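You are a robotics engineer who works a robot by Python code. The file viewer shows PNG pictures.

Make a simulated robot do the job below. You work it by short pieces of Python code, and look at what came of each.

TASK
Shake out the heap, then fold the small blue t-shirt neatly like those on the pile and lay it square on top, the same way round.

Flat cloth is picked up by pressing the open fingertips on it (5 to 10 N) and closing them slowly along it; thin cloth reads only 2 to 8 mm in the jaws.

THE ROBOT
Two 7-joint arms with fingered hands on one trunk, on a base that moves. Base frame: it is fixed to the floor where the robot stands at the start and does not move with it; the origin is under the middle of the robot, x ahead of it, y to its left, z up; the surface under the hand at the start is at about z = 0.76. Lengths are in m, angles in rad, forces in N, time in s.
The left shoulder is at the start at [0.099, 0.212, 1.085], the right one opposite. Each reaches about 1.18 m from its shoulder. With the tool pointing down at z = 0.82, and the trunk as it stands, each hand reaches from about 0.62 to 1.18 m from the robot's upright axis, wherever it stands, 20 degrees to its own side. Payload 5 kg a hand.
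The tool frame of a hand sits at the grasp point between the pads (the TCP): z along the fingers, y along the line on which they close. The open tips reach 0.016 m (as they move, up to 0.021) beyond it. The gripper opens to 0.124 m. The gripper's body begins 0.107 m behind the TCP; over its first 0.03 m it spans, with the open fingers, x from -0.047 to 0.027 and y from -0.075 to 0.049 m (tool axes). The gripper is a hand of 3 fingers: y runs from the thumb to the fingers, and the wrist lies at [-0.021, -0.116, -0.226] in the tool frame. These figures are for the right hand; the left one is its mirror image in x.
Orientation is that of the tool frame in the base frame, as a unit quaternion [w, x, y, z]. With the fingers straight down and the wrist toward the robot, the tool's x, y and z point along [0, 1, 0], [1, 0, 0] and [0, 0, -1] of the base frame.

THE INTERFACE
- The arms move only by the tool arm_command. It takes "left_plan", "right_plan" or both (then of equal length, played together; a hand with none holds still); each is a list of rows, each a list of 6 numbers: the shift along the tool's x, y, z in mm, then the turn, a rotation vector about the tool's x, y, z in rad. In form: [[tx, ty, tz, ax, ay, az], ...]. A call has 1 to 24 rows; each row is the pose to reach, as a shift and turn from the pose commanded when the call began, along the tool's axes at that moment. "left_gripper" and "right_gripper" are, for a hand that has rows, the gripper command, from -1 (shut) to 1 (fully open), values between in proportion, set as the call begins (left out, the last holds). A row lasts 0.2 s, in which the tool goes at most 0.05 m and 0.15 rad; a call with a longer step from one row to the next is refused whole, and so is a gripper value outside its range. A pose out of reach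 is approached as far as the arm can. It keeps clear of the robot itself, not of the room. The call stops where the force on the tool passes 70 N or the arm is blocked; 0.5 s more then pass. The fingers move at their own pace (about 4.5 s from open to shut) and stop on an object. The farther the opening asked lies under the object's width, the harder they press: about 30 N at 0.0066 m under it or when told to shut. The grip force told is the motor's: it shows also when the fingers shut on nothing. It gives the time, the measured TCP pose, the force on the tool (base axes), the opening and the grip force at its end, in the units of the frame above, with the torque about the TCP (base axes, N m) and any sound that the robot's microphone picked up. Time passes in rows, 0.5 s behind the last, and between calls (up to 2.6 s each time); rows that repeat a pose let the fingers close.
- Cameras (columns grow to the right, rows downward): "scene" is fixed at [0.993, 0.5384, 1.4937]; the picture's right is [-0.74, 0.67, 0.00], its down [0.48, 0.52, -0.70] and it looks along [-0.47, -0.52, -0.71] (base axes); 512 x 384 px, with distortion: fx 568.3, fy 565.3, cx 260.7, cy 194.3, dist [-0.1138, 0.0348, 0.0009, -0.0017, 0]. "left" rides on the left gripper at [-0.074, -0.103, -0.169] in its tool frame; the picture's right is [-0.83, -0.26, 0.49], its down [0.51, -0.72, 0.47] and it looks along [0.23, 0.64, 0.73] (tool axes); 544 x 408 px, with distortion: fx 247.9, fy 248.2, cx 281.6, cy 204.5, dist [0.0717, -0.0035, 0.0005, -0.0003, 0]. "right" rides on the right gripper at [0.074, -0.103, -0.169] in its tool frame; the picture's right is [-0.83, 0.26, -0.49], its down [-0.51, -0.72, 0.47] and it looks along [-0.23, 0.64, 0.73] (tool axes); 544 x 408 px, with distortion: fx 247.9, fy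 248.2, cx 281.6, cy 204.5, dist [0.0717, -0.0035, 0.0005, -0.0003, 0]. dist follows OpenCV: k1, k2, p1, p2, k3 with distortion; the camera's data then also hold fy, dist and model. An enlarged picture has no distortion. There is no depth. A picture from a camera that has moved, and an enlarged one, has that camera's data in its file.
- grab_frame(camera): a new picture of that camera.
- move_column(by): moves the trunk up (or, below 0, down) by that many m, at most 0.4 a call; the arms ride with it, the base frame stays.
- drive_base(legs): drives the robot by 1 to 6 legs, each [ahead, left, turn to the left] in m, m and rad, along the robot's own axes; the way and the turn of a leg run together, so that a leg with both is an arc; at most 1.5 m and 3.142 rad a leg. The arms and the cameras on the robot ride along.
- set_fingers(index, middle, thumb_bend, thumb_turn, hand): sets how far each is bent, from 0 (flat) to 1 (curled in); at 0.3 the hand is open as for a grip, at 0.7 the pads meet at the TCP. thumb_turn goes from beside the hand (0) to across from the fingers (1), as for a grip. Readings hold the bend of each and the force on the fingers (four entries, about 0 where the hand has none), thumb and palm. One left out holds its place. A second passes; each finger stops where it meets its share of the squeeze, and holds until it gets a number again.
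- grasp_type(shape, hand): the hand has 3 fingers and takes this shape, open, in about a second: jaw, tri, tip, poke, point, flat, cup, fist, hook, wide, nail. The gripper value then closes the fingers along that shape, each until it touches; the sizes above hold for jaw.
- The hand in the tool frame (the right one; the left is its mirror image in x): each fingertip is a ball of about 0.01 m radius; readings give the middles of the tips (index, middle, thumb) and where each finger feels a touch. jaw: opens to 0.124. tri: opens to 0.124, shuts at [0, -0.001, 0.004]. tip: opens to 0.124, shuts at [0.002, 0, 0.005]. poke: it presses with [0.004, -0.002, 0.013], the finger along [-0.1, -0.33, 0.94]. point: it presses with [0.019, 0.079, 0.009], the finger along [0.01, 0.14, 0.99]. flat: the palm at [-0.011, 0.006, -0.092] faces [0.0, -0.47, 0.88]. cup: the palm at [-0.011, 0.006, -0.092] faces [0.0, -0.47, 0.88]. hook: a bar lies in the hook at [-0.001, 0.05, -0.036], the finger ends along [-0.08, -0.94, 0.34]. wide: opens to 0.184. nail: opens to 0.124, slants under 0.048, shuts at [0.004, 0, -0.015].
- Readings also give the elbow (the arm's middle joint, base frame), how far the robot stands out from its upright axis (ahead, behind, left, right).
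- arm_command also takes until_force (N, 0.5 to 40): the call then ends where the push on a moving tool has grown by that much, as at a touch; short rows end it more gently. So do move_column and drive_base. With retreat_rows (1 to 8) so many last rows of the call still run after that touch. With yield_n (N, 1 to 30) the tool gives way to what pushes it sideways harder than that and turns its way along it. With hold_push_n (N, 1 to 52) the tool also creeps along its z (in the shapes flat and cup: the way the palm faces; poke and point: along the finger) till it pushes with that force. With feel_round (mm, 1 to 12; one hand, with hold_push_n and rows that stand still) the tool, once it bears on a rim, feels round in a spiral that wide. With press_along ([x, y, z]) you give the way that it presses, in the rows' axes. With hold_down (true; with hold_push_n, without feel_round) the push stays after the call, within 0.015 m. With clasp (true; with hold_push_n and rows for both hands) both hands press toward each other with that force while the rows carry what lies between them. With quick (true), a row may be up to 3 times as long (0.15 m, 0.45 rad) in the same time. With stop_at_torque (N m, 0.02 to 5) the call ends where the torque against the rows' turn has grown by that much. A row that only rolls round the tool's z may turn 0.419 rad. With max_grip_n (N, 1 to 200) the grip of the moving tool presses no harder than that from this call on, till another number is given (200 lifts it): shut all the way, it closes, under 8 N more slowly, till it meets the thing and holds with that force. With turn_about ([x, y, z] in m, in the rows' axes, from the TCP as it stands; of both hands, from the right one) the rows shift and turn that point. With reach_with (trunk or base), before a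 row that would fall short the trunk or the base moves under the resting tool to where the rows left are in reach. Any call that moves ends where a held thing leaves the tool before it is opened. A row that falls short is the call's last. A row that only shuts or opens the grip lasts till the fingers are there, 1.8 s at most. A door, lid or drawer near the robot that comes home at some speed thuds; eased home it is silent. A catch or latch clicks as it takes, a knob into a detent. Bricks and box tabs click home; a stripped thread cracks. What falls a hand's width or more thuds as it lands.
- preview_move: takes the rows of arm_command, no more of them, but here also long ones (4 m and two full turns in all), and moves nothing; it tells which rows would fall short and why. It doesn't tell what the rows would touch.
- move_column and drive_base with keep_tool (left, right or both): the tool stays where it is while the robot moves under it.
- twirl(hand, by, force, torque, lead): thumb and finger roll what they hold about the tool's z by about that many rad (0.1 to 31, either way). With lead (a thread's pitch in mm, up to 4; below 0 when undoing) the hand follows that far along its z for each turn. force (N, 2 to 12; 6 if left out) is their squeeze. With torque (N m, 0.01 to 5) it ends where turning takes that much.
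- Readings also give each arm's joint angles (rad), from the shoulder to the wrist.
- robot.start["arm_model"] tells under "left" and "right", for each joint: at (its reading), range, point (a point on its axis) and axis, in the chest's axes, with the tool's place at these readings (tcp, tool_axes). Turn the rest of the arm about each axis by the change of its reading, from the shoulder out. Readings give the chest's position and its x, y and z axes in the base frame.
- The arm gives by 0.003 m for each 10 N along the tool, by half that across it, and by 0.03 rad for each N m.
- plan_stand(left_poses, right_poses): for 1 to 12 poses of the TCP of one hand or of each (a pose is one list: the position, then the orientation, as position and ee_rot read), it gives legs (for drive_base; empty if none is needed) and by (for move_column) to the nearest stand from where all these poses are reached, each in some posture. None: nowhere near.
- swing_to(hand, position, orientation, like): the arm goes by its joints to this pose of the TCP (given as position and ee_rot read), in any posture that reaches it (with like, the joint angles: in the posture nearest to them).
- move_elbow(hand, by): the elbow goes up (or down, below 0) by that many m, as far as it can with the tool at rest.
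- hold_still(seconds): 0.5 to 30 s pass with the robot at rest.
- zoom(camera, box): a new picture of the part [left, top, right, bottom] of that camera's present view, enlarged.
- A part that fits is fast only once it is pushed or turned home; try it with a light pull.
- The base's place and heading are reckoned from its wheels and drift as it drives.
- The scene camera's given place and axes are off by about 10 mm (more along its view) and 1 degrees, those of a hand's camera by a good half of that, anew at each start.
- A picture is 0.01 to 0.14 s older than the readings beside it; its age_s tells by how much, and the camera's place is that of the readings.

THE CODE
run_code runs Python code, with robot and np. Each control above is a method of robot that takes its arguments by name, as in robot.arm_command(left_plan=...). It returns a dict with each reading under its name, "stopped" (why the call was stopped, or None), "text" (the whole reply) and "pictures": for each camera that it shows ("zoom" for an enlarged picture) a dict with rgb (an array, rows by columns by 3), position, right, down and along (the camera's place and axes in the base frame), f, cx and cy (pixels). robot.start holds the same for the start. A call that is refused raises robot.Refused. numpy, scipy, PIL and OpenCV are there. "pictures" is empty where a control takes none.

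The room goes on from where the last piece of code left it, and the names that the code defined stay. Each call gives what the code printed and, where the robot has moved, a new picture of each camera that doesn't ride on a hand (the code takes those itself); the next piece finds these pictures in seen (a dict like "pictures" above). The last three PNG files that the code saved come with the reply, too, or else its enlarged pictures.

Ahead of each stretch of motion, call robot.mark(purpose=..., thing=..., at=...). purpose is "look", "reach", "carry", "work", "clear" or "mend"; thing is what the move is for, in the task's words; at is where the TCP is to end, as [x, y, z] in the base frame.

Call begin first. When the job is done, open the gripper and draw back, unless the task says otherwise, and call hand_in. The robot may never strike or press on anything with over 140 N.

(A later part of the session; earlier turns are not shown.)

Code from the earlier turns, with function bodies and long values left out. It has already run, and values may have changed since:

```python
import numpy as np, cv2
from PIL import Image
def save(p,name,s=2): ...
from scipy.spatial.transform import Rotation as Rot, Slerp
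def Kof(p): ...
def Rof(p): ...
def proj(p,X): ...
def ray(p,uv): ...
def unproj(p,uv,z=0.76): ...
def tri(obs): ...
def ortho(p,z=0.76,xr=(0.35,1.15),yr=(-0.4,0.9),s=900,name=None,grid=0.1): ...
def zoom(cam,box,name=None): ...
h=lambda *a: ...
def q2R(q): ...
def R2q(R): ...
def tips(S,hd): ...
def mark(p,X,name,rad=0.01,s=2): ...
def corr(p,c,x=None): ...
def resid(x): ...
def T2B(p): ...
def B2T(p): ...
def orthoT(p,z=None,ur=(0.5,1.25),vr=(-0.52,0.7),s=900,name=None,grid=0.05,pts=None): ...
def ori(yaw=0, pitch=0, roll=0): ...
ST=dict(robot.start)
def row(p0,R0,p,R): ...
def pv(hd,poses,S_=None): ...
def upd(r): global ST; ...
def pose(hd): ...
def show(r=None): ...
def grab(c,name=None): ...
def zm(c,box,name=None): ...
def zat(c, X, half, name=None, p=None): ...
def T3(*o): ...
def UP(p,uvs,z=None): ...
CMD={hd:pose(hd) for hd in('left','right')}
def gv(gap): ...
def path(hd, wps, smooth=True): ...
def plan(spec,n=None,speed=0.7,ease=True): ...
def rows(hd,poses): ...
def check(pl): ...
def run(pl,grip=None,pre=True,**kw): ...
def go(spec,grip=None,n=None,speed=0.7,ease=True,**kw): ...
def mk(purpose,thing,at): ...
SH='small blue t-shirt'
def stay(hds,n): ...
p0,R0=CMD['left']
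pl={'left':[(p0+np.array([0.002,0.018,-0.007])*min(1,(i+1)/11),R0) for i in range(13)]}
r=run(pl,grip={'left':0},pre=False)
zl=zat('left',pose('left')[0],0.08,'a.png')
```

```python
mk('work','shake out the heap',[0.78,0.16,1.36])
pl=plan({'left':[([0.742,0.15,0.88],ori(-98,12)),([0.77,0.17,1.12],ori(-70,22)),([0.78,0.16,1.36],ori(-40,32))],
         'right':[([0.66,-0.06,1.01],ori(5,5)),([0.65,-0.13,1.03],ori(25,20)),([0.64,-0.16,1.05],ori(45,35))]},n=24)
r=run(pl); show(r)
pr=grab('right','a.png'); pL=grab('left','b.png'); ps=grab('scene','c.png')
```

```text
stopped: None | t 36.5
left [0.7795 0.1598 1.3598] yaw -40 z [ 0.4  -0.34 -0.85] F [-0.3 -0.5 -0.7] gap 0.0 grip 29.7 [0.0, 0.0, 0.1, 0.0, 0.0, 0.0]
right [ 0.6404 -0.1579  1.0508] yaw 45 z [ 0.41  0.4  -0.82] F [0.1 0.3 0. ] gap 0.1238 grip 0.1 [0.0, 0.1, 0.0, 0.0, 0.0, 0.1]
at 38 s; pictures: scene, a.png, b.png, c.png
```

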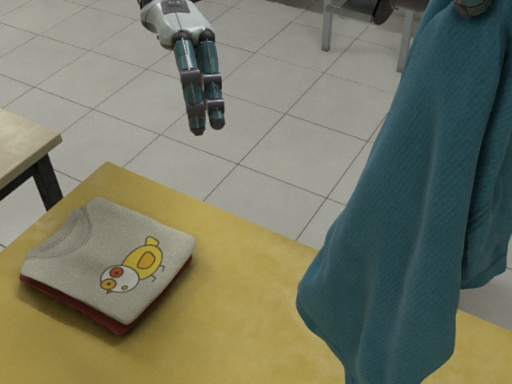

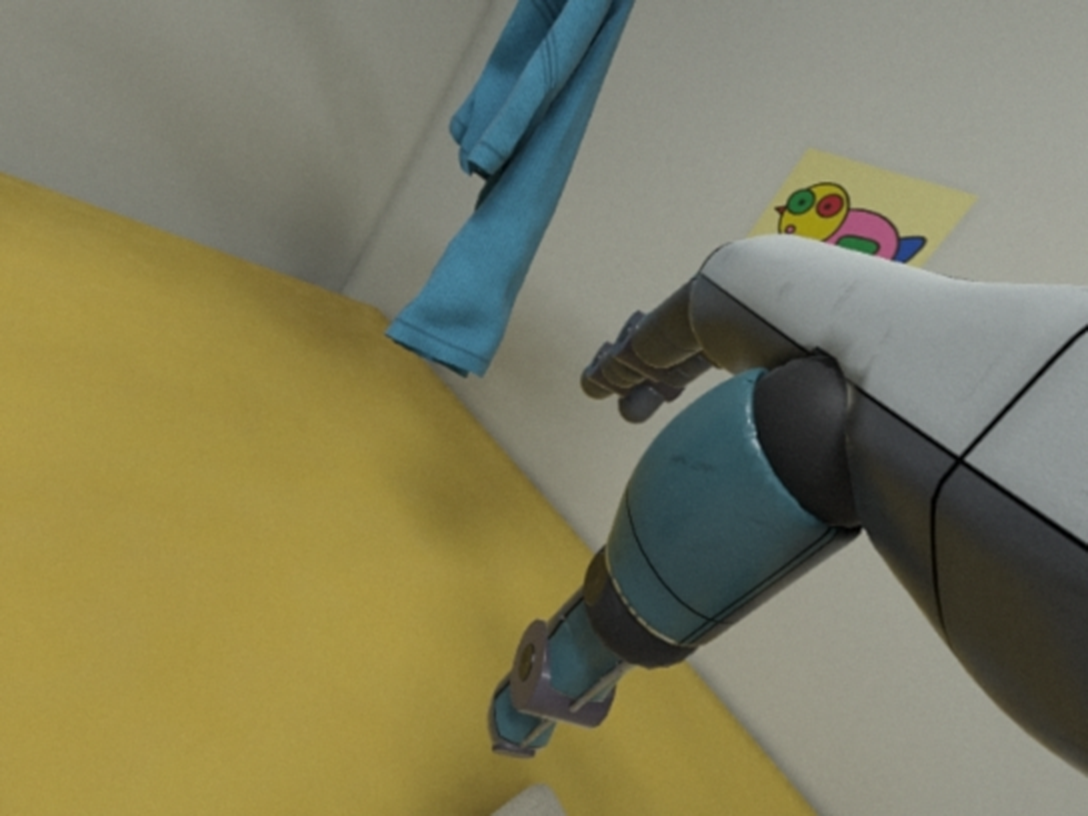

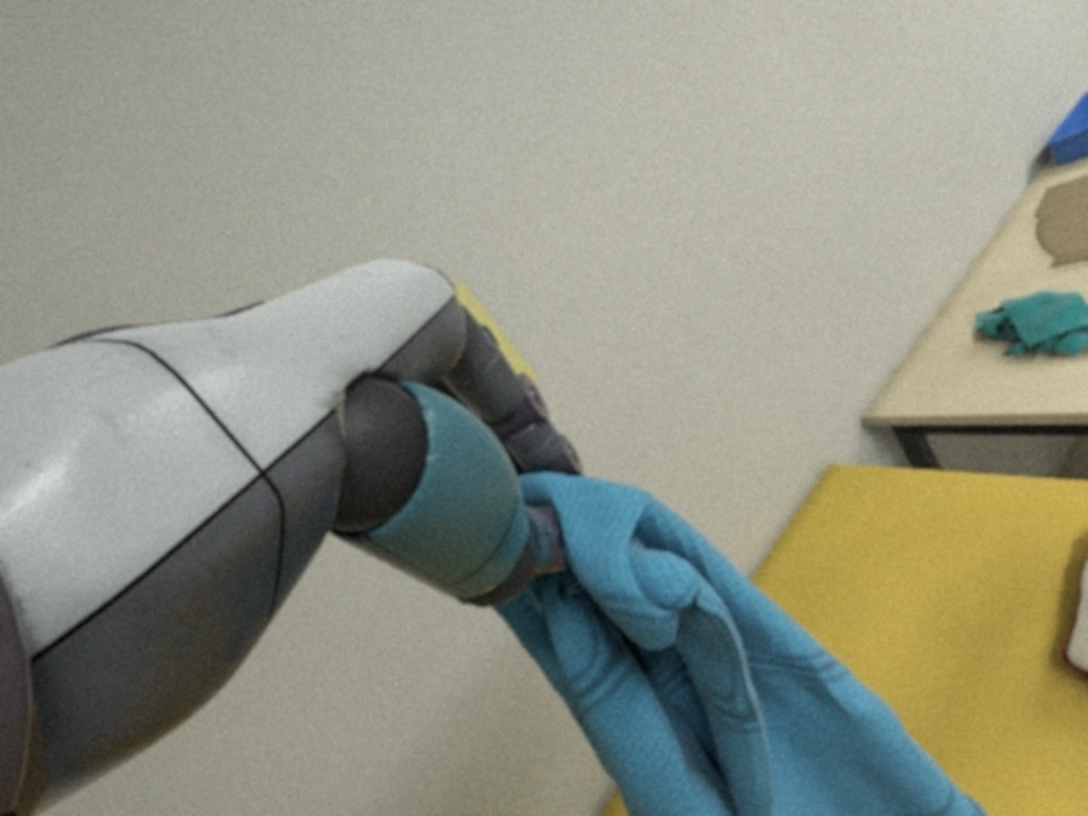

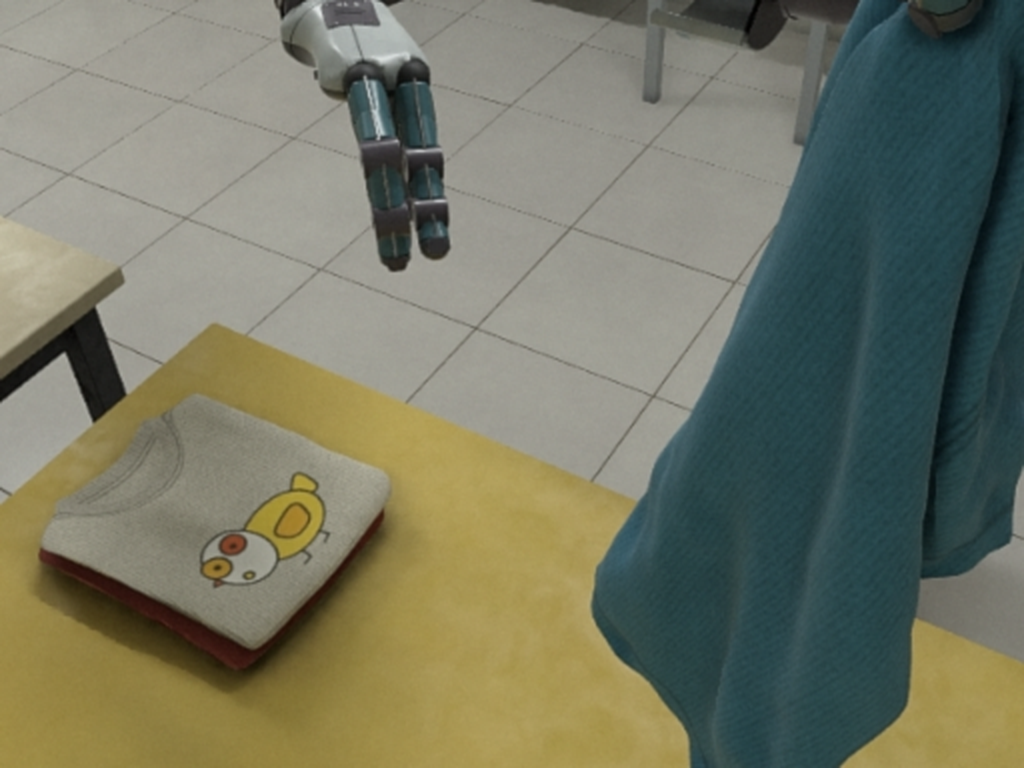

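```python
za=zm('right',[150,0,350,200],'a.png'); zb=zm('right',[180,130,270,200],'b.png'); zc=zm('right',[205,0,325,110],'c.png')
```

```text
at 38 s; pictures: a.png, b.png, c.png
```

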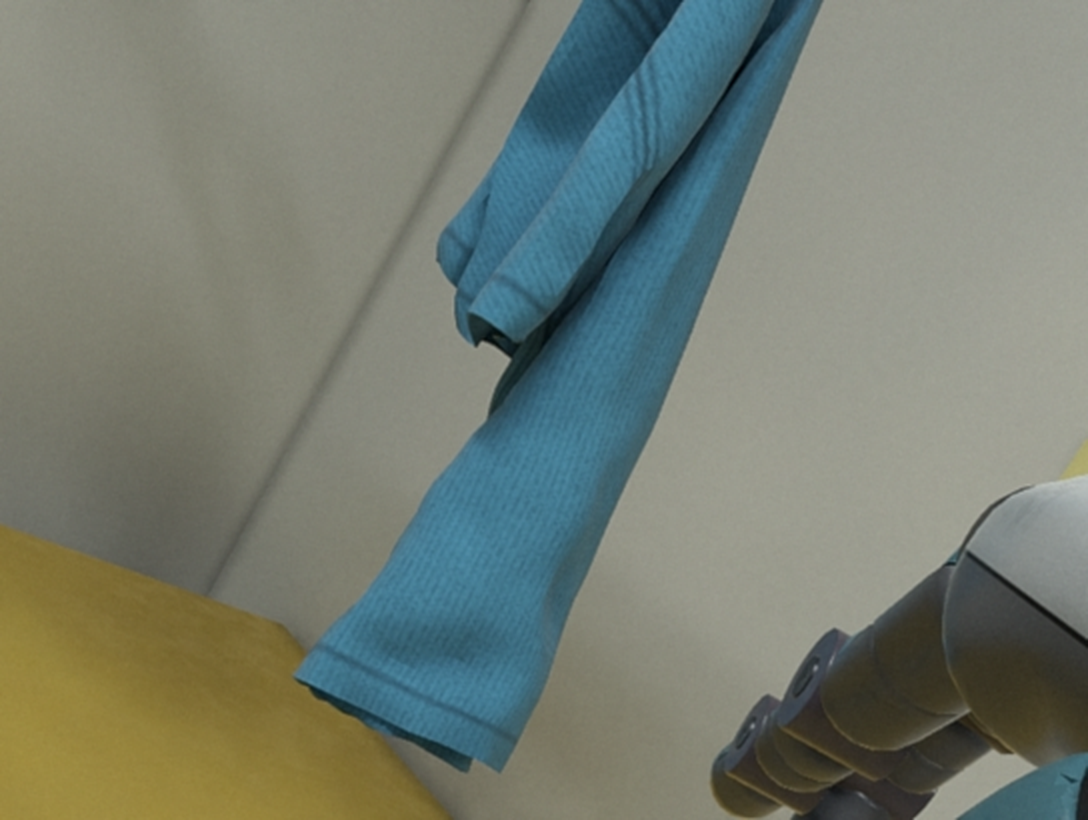

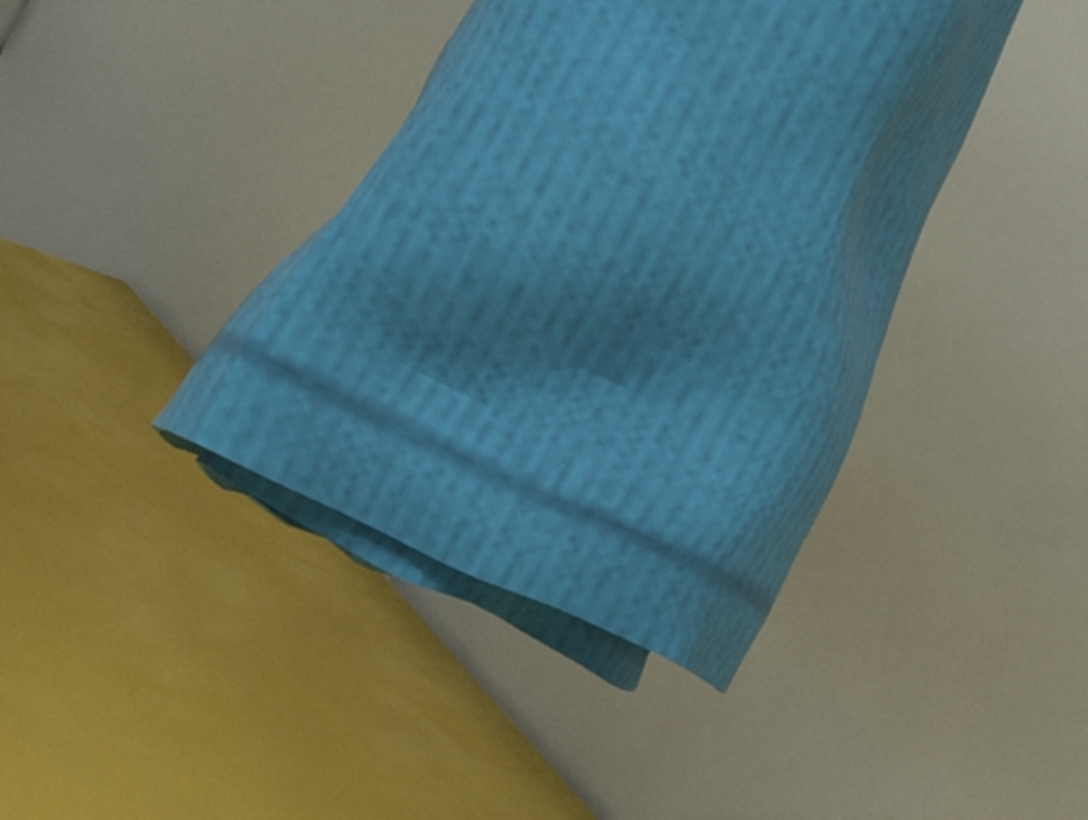

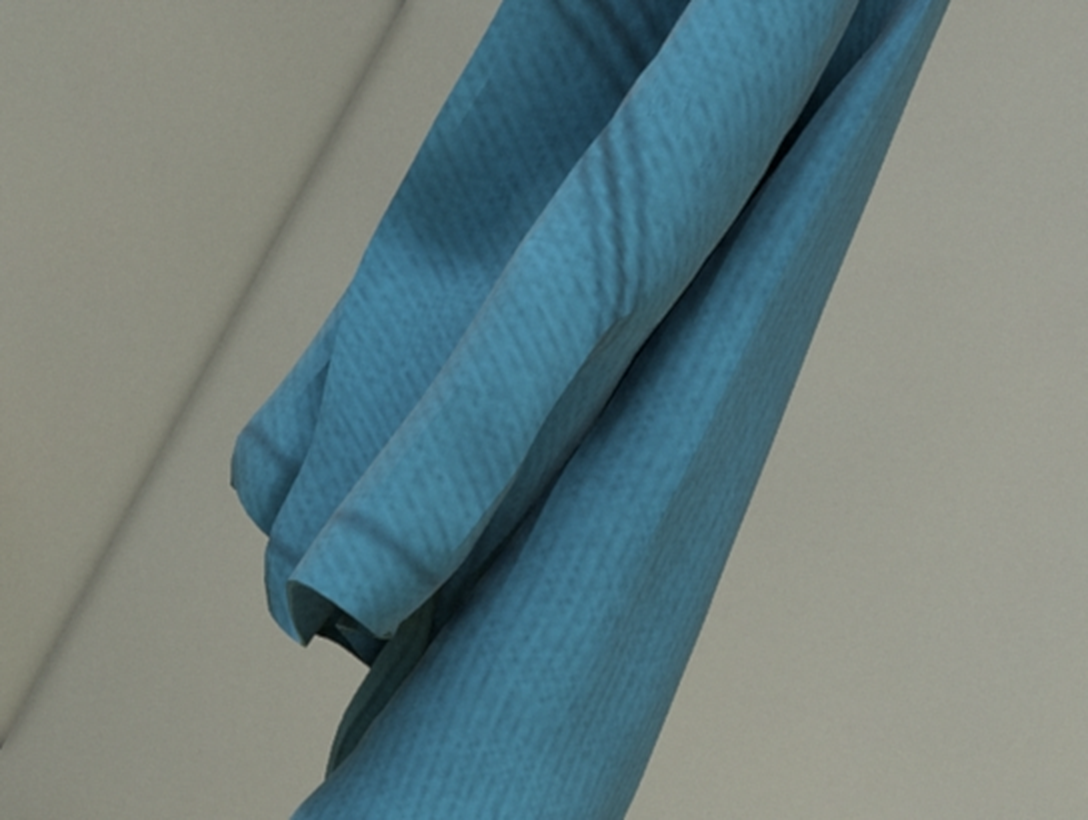

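```python
zd=zm('left',[230,210,500,408],'a.png'); ze=zm('scene',[380,180,512,384],'b.png'); zf=zm('scene',[380,0,512,190],'c.png')
```

```text
at 38 s; pictures: a.png, b.png, c.png
```

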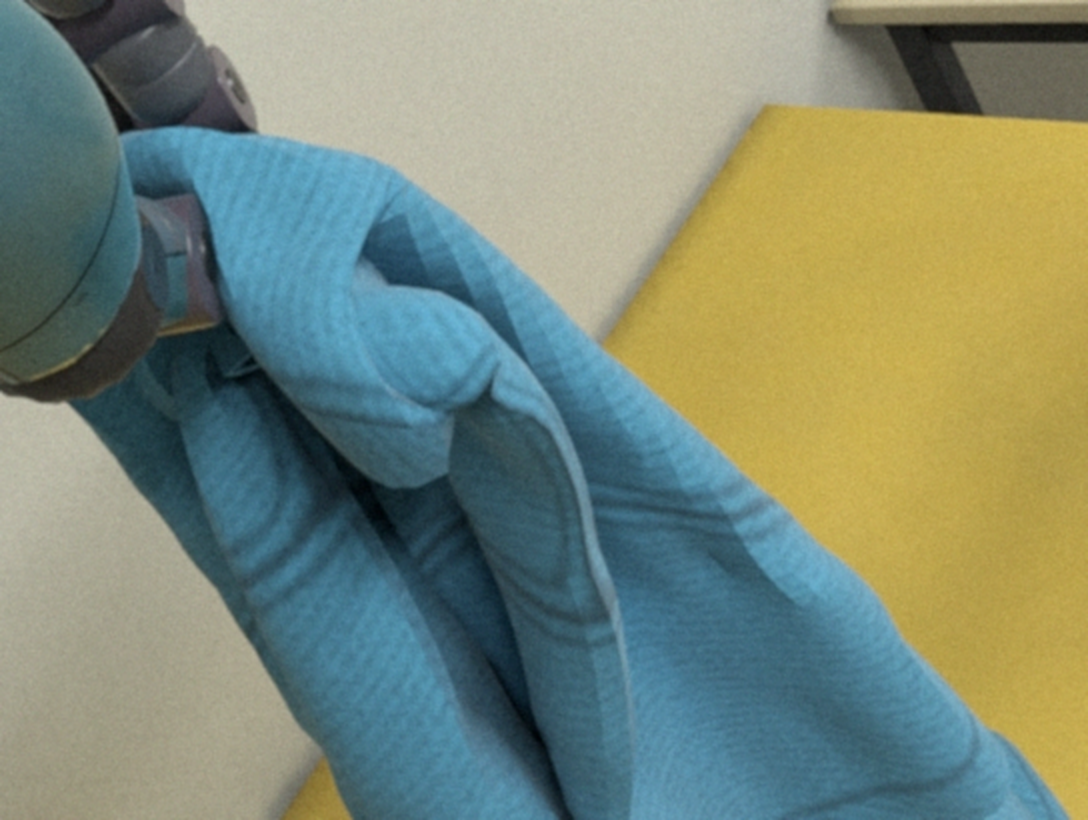

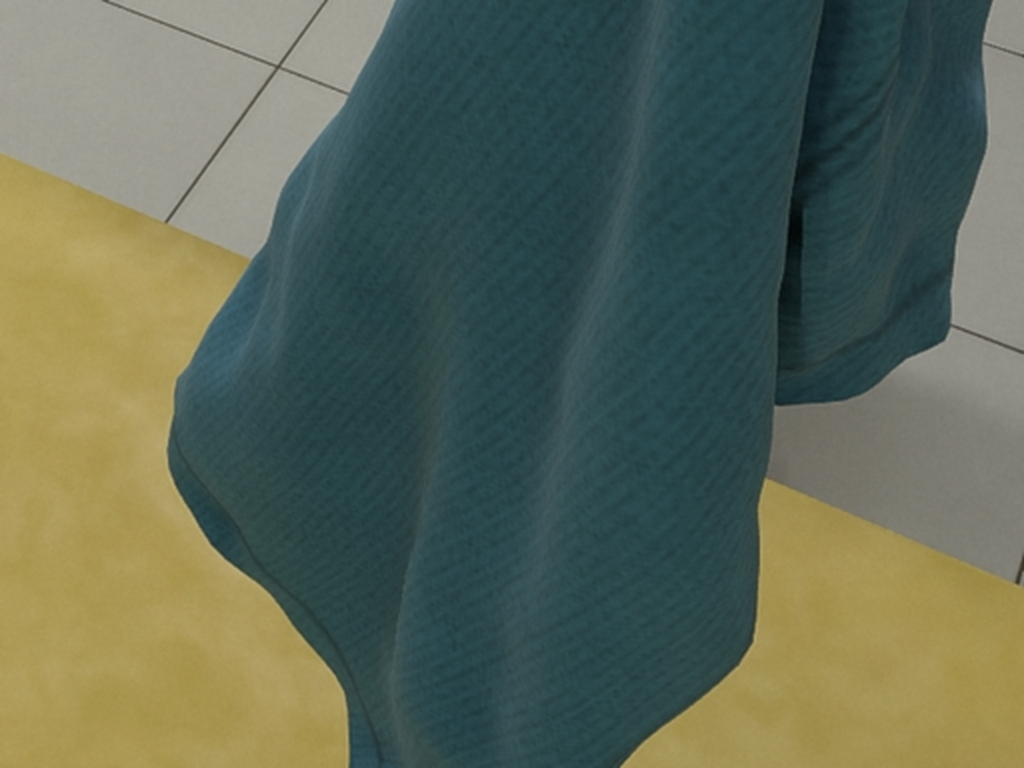

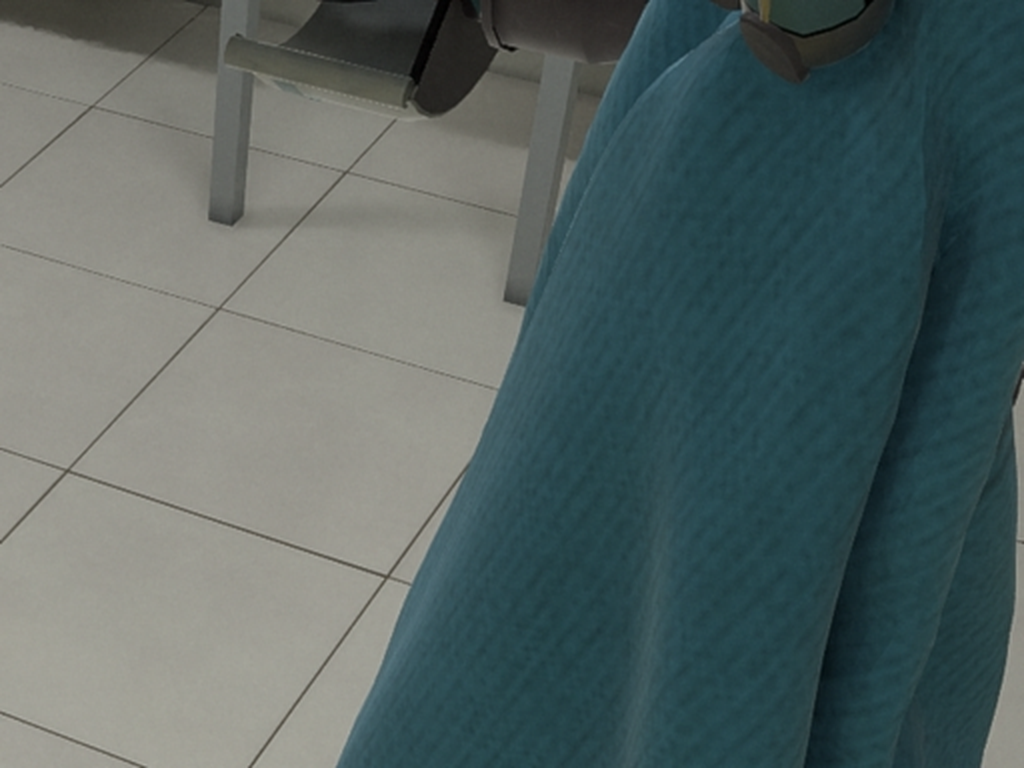

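```python
def epi(pa,uv,pb,name,zs=np.arange(0.8,1.3,0.02),im=None):
    im=cv2.resize(np.asarray(pb['rgb']).astype(np.uint8),None,fx=2,fy=2,interpolation=cv2.INTER_CUBIC)
    cols=[(255,0,0),(0,255,0),(255,255,0),(255,0,255),(255,255,255)]
    for k,q in enumerate(uv):
        d=ray(pa,[h(*q)])[0]
        for t in np.arange(0.2,0.9,0.02):
            X=pa['position']+d*t; w=(proj(pb,X)[0]+.5)*2-.5
            if -10<w[0]<im.shape[1] and -10<w[1]<im.shape[0]:
                cv2.circle(im,(int(w[0]),int(w[1])),2,cols[k%5],-1)
                if round(t*100)%10==0: cv2.putText(im,'%.1f'%t,(int(w[0])+3,int(w[1])),0,0.4,cols[k%5],1)
    Image.fromarray(im).save(name)
def along(p,uv,t): return B2T(p['position']+ray(p,[h(*uv)])[0]*t)
epi(za,[(296,679),(500,772),(468,771),(470,312),(437,255)],ps,'a.png')
epi(ze,[(170,440),(350,700),(750,660),(948,338),(778,405)],pr,'b.png')
for uv in [(296,679),(500,772),(468,771),(470,312),(437,255)]: print([along(za,uv,t) for t in (0.4,0.5,0.6)])
```

```text
[array([0.6931, 0.0745, 1.01  ]), array([0.7504, 0.151 , 0.9805]), array([0.8077, 0.2274, 0.9509])]
[array([0.7516, 0.0237, 1.0179]), array([0.8236, 0.0875, 0.9904]), array([0.8956, 0.1512, 0.9628])]
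[array([0.7437, 0.03  , 1.0122]), array([0.8136, 0.0953, 0.9833]), array([0.8836, 0.1606, 0.9543])]
[array([0.6963, 0.0938, 1.1457]), array([0.7544, 0.1751, 1.1501]), array([0.8125, 0.2563, 1.1545])]
[array([0.682, 0.103, 1.154]), array([0.7366, 0.1866, 1.1605]), array([0.7911, 0.2701, 1.167 ])]
at 38 s; pictures: a.png, b.png
```

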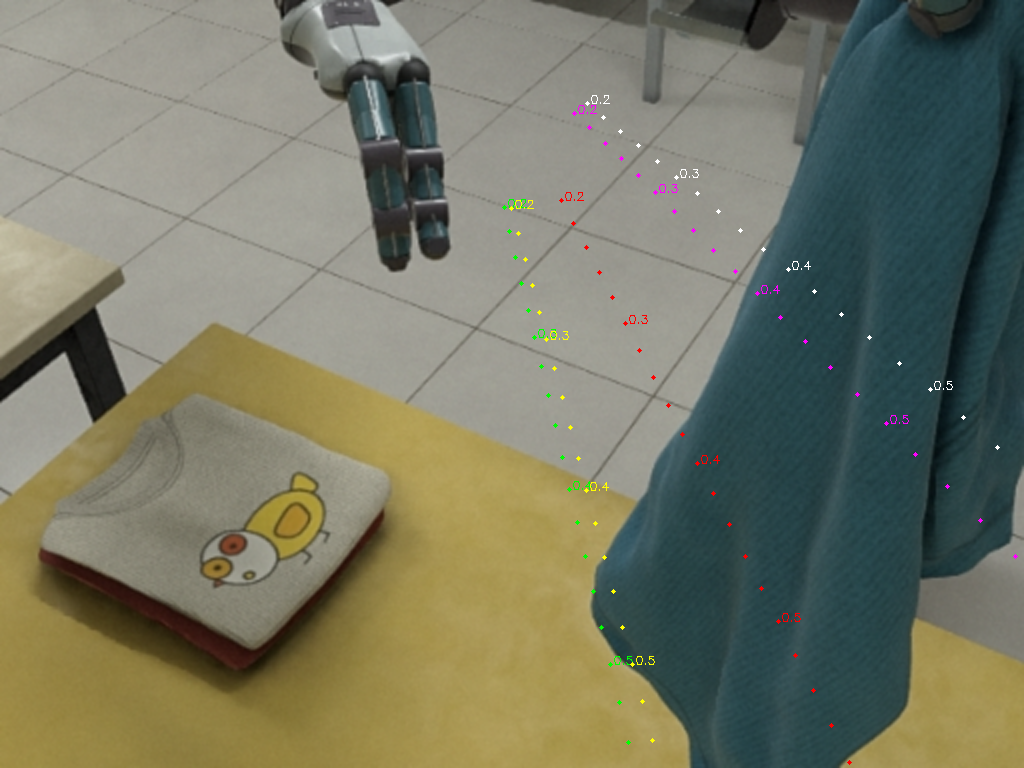

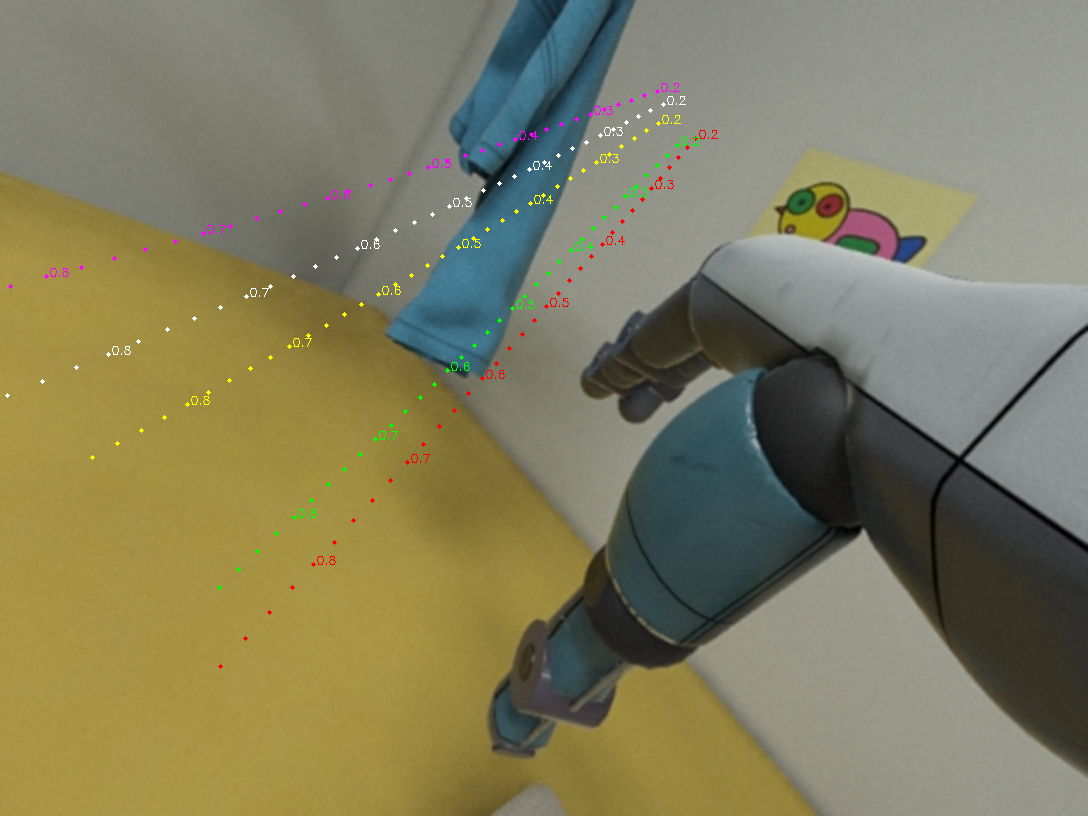

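```python
mk('carry',SH,[0.72,0.10,1.37])
r=go({'left':[([0.72,0.10,1.37],ori(-100,32))]},n=12); show(r)
pr=grab('right'); ps=grab('scene')
za=zm('right',[130,0,350,230],'a.png'); zs=zm('scene',[200,100,512,384],'b.png'); pL=grab('left','c.png')
```

```text
stopped: None | t 40.6
left [0.7197 0.1006 1.3694] yaw -100 z [-0.09 -0.53 -0.85] F [-0.4 -0.2 -1.1] gap 0.0 grip 30.1 [0.0, 0.1, 0.0, 0.0, 0.0, 0.1]
right [ 0.6404 -0.1569  1.0506] yaw 45 z [ 0.41  0.4  -0.82] F [-0.  -0.1  0.2] gap 0.1238 grip 0.1 [0.0, 0.1, 0.0, 0.0, 0.0, 0.0]
at 42 s; pictures: scene, a.png, b.png, c.png
```

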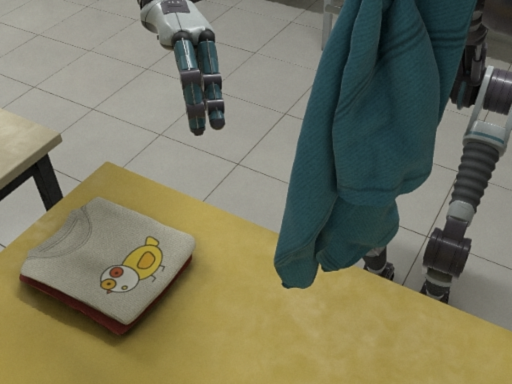

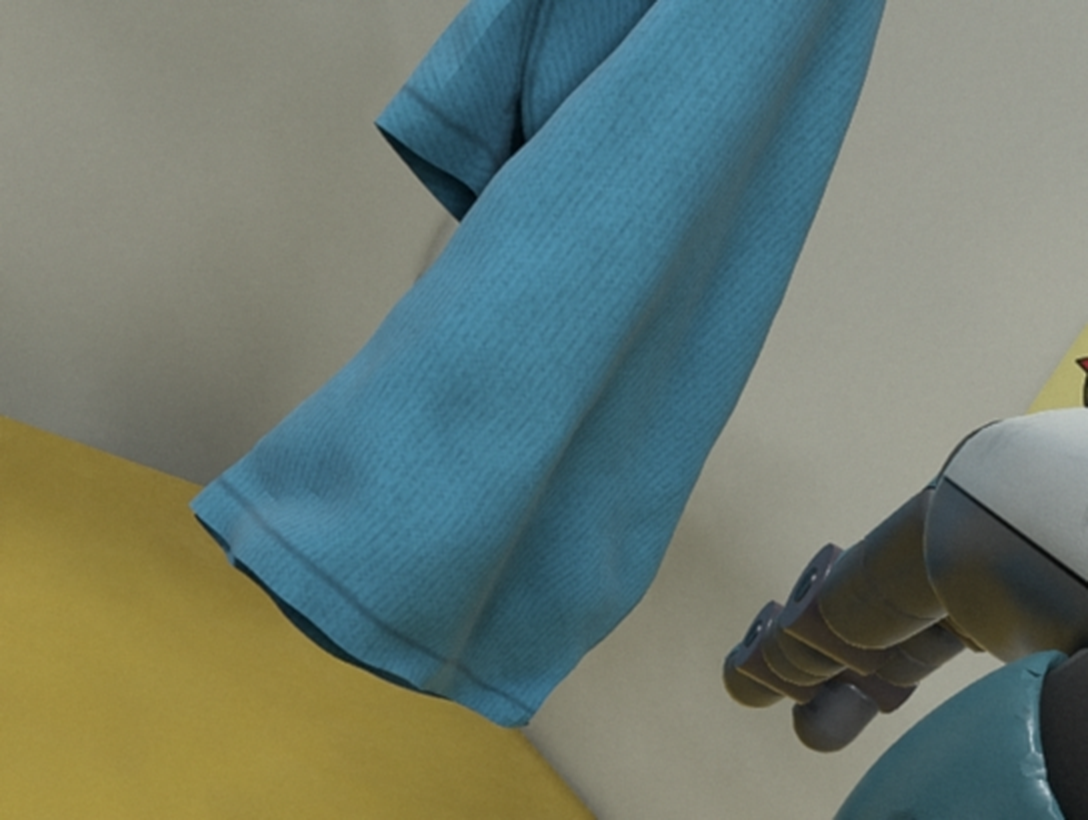

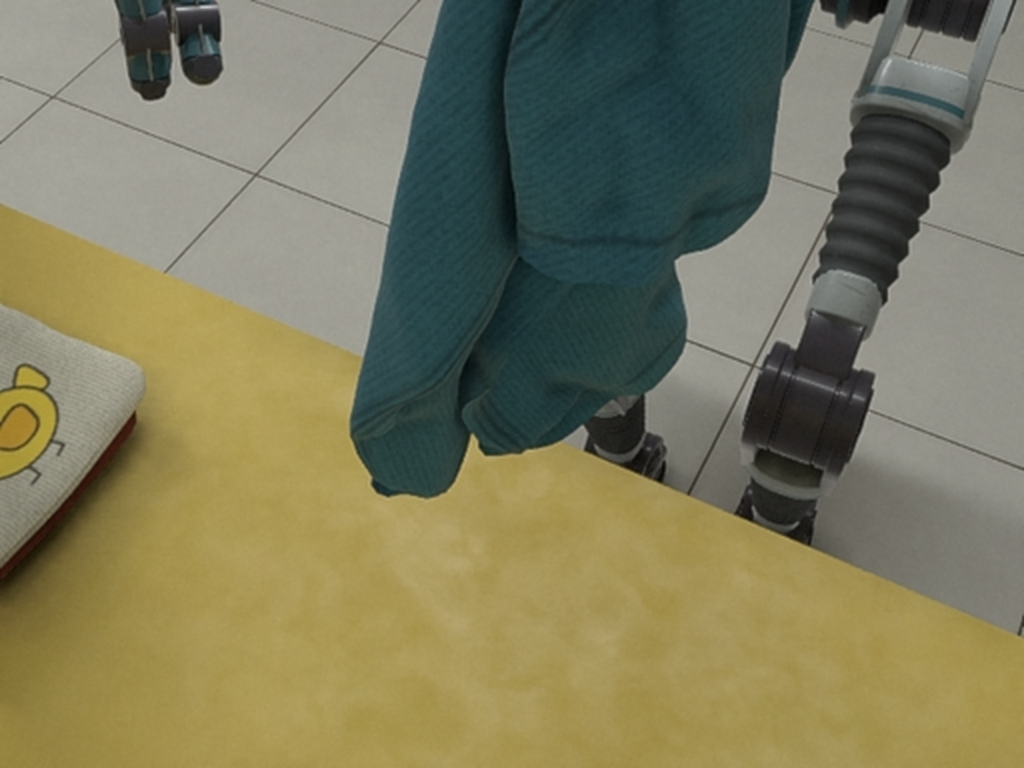

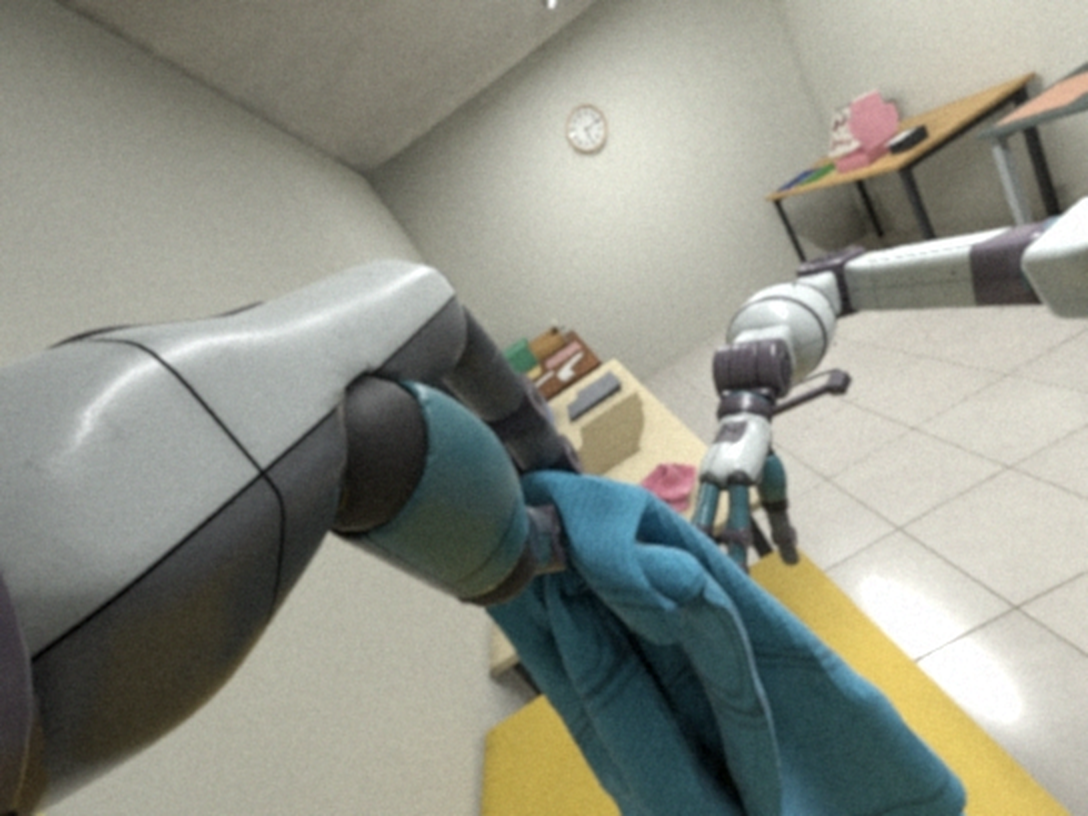

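```python
zs=zm('scene',[260,180,410,300],'a.png'); zb=zm('right',[150,120,290,225],'b.png'); zs2=zm('scene',[290,0,490,210],'c.png')
```

```text
at 42 s; pictures: a.png, b.png, c.png
```

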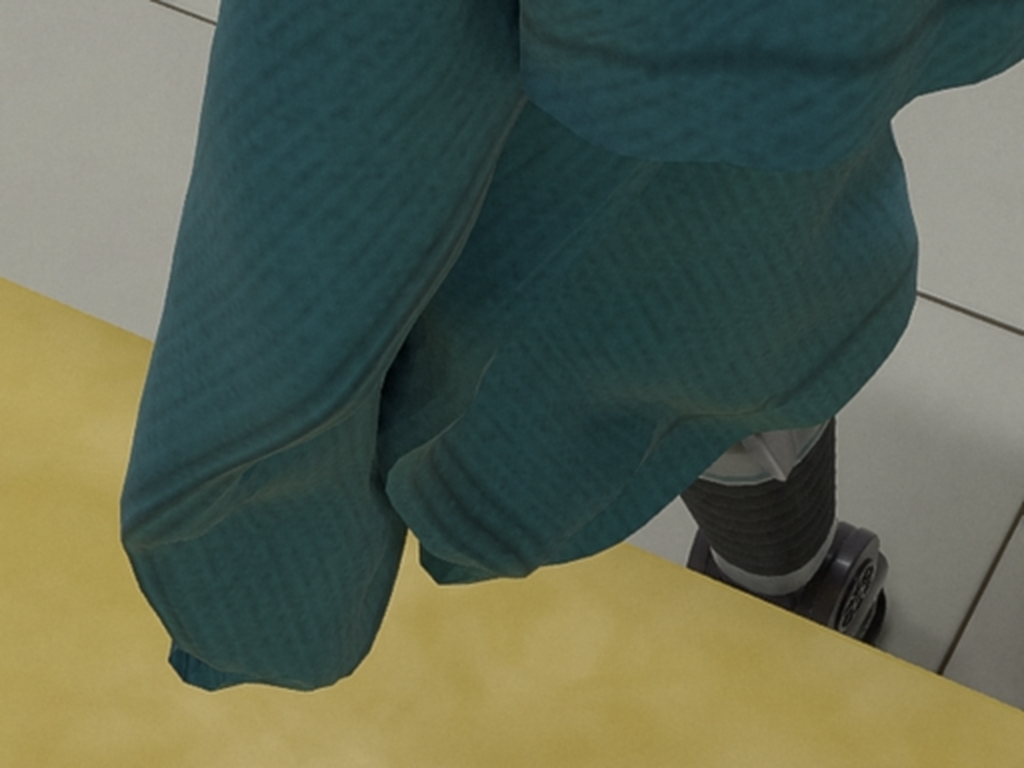

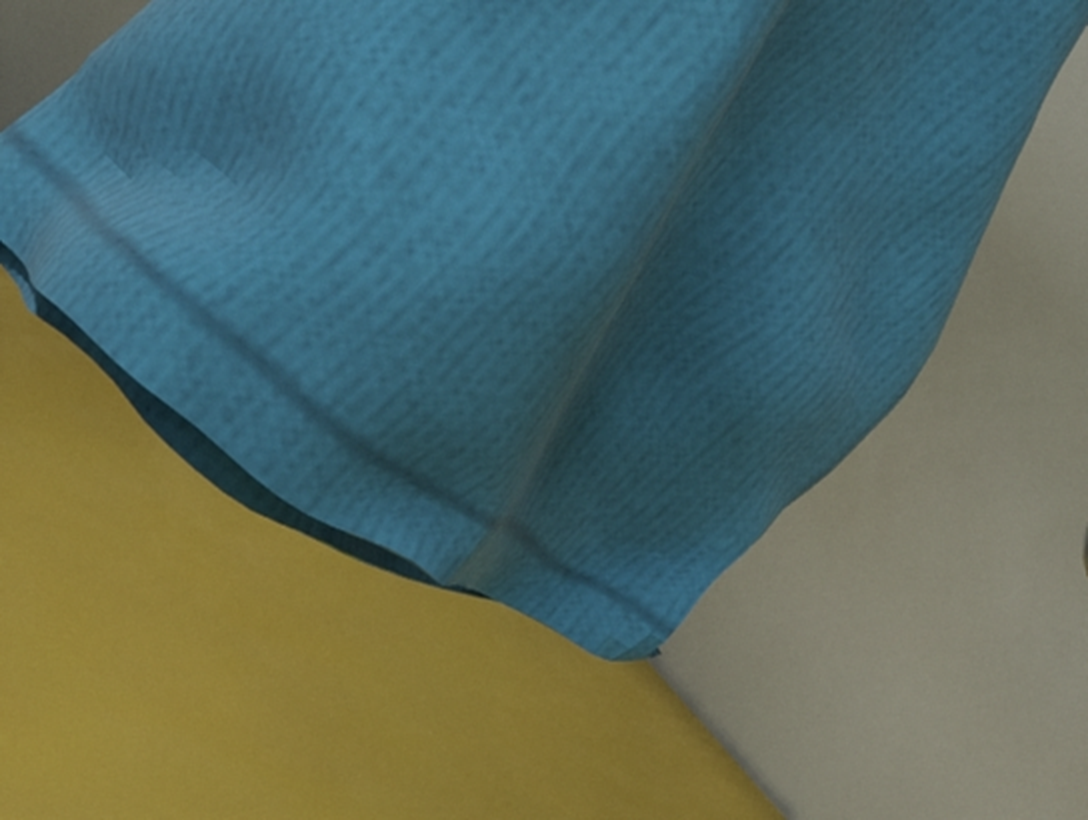

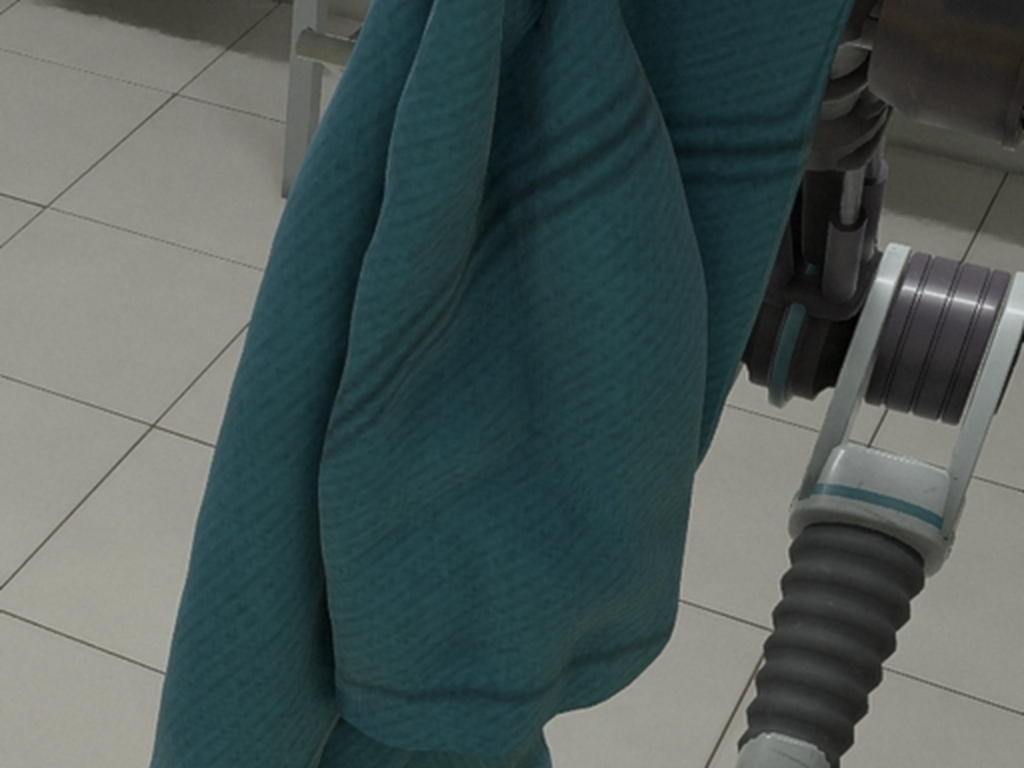

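```python
for a,b in [((660,652),(170,660)),((660,652),(210,690)),((610,660),(170,660)),((610,660),(210,690)),((905,393),(122,505)),((905,393),(125,540)),((785,510),(150,600)),((935,350),(122,505))]:
    print(a,b,*T3((zb,a),(zs,b)))
epi(zb,[(660,652),(610,660),(445,583),(905,393),(35,310)],zs,'a.png')
epi(zs,[(210,690),(350,678),(405,520),(440,583),(530,575)],za,'b.png')
epi(za,[(191,503)],zs,'c.png')
```

```text
(660, 652) (170, 660) [0.7766 0.0353 0.983 ] [0.0012 0.0012]
(660, 652) (210, 690) [0.7796 0.0417 0.9812] [0.0017 0.0017]
(610, 660) (170, 660) [0.7699 0.0356 0.9766] [0.0048 0.0048]
(610, 660) (210, 690) [0.7728 0.0421 0.9746] [0.0019 0.0019]
(905, 393) (122, 505) [0.8034 0.0402 1.0573] [0.0003 0.0003]
(905, 393) (125, 540) [0.8083 0.0438 1.0563] [0.0006 0.0006]
(785, 510) (150, 600) [0.7926 0.0404 1.0215] [0.0014 0.0014]
(935, 350) (122, 505) [0.8105 0.0448 1.0679] [0.0008 0.0008]
at 42 s; pictures: a.png, b.png, c.png
```

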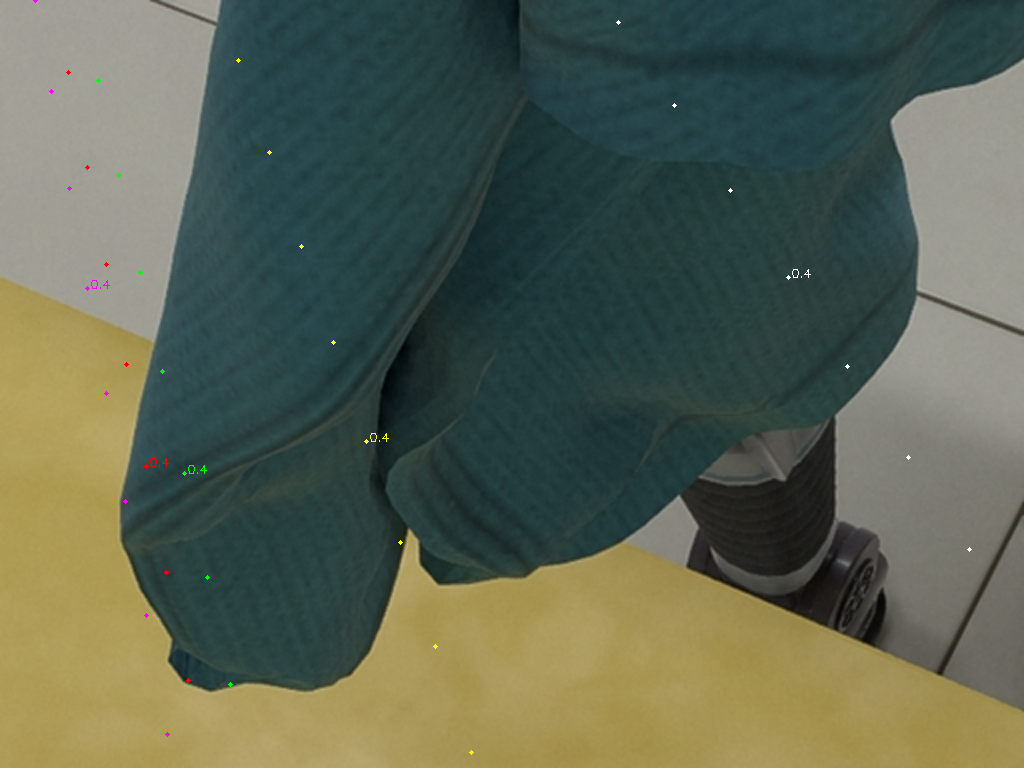

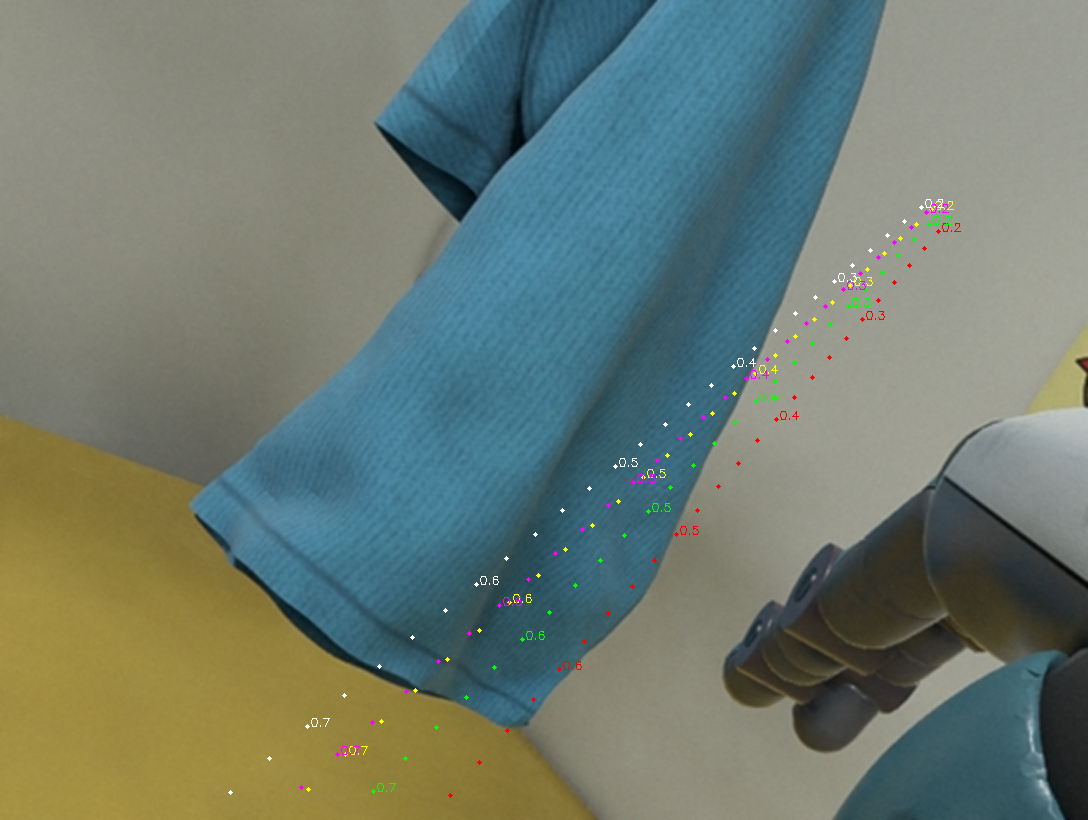

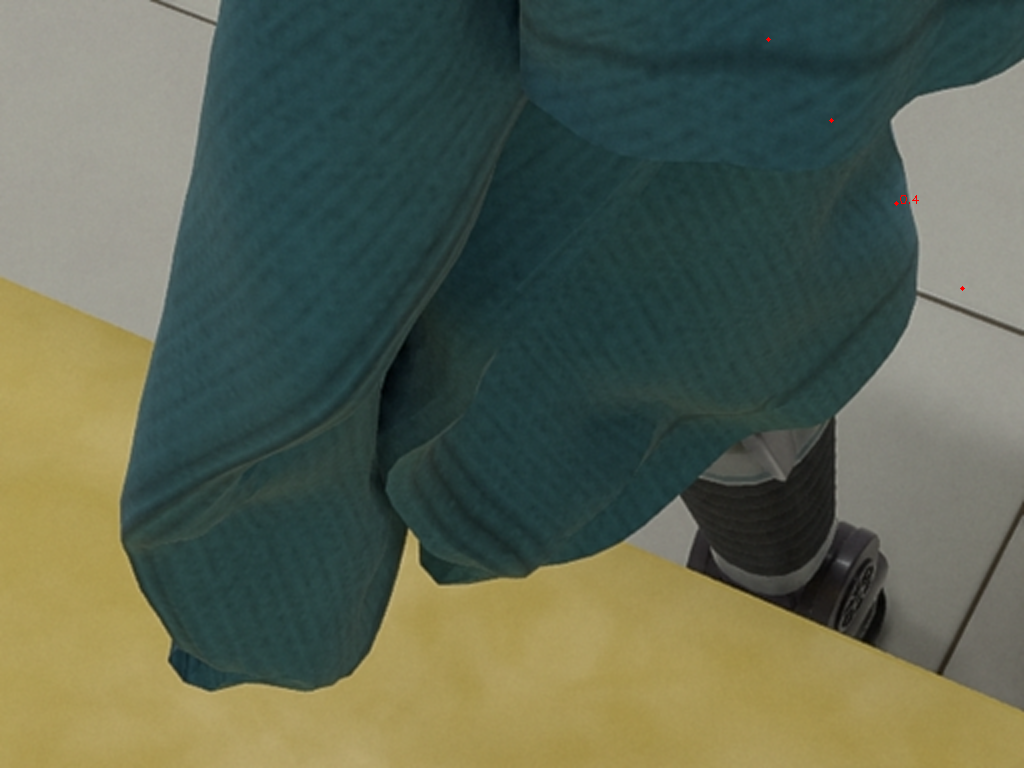

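```python
print([along(zb,(445,583),t) for t in (0.39,0.41,0.43)])
Rg=ori(14,0,90); print(Rg.T)
G=np.array([0.779,0.064,1.006])
pl=plan({'right':[([0.73,-0.13,1.03],Slerp([0,1],Rot.from_matrix([CMD['right'][1],Rg]))(0.6).as_matrix()),(G-0.09*Rg[:,2],Rg)]},speed=0.75)
print(len(pl['right']),check(pl))
mk('reach',SH+' (hem corner)',G)
r=run(pl,grip={'right':0.07}); show(r); print(ST['right_joint angles'],ST['right_elbow'])
pr=grab('right','a.png'); zb=zat('right',[0.775,0.05,1.01],0.10,'b.png'); zs=zat('scene',[0.775,0.04,1.0],0.11); mark(zs,tips(ST,'right'),'c.png')
```

```text
[array([0.7118, 0.0359, 0.9893]), array([0.7245, 0.0496, 0.9822]), array([0.7373, 0.0633, 0.9751])]
[[-0.      0.      1.    ]
 [ 0.9703  0.2419  0.    ]
 [-0.2419  0.9703 -0.    ]]
14 every row is in reach
right fingertips at the last pose, as now bent (base frame): [[0.83, 0.257, 1.015], [0.83, 0.259, 0.99], [0.709, 0.181, 1.006]]
stopped: None | t 45.1
left [0.7196 0.0999 1.3695] yaw -100 z [-0.1  -0.52 -0.85] F [-0.3 -0.2 -0.9] gap 0.0 grip 30.1 [0.0, 0.0, 0.0, 0.0, 0.0, 0.0]
right [ 0.8014 -0.0207  1.0063] yaw -47 z [-0.24  0.97 -0.  ] F [-0.3  0.1  0.1] gap 0.0699 grip 0.0 [0.1, 0.0, 0.0, 0.0, 0.0, 0.0]
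[1.613, 0.876, -0.967, 1.735, 2.456, -0.494, 0.384] [0.5268, -0.3869, 0.9188]
at 46 s; pictures: scene, a.png, b.png, c.png
```

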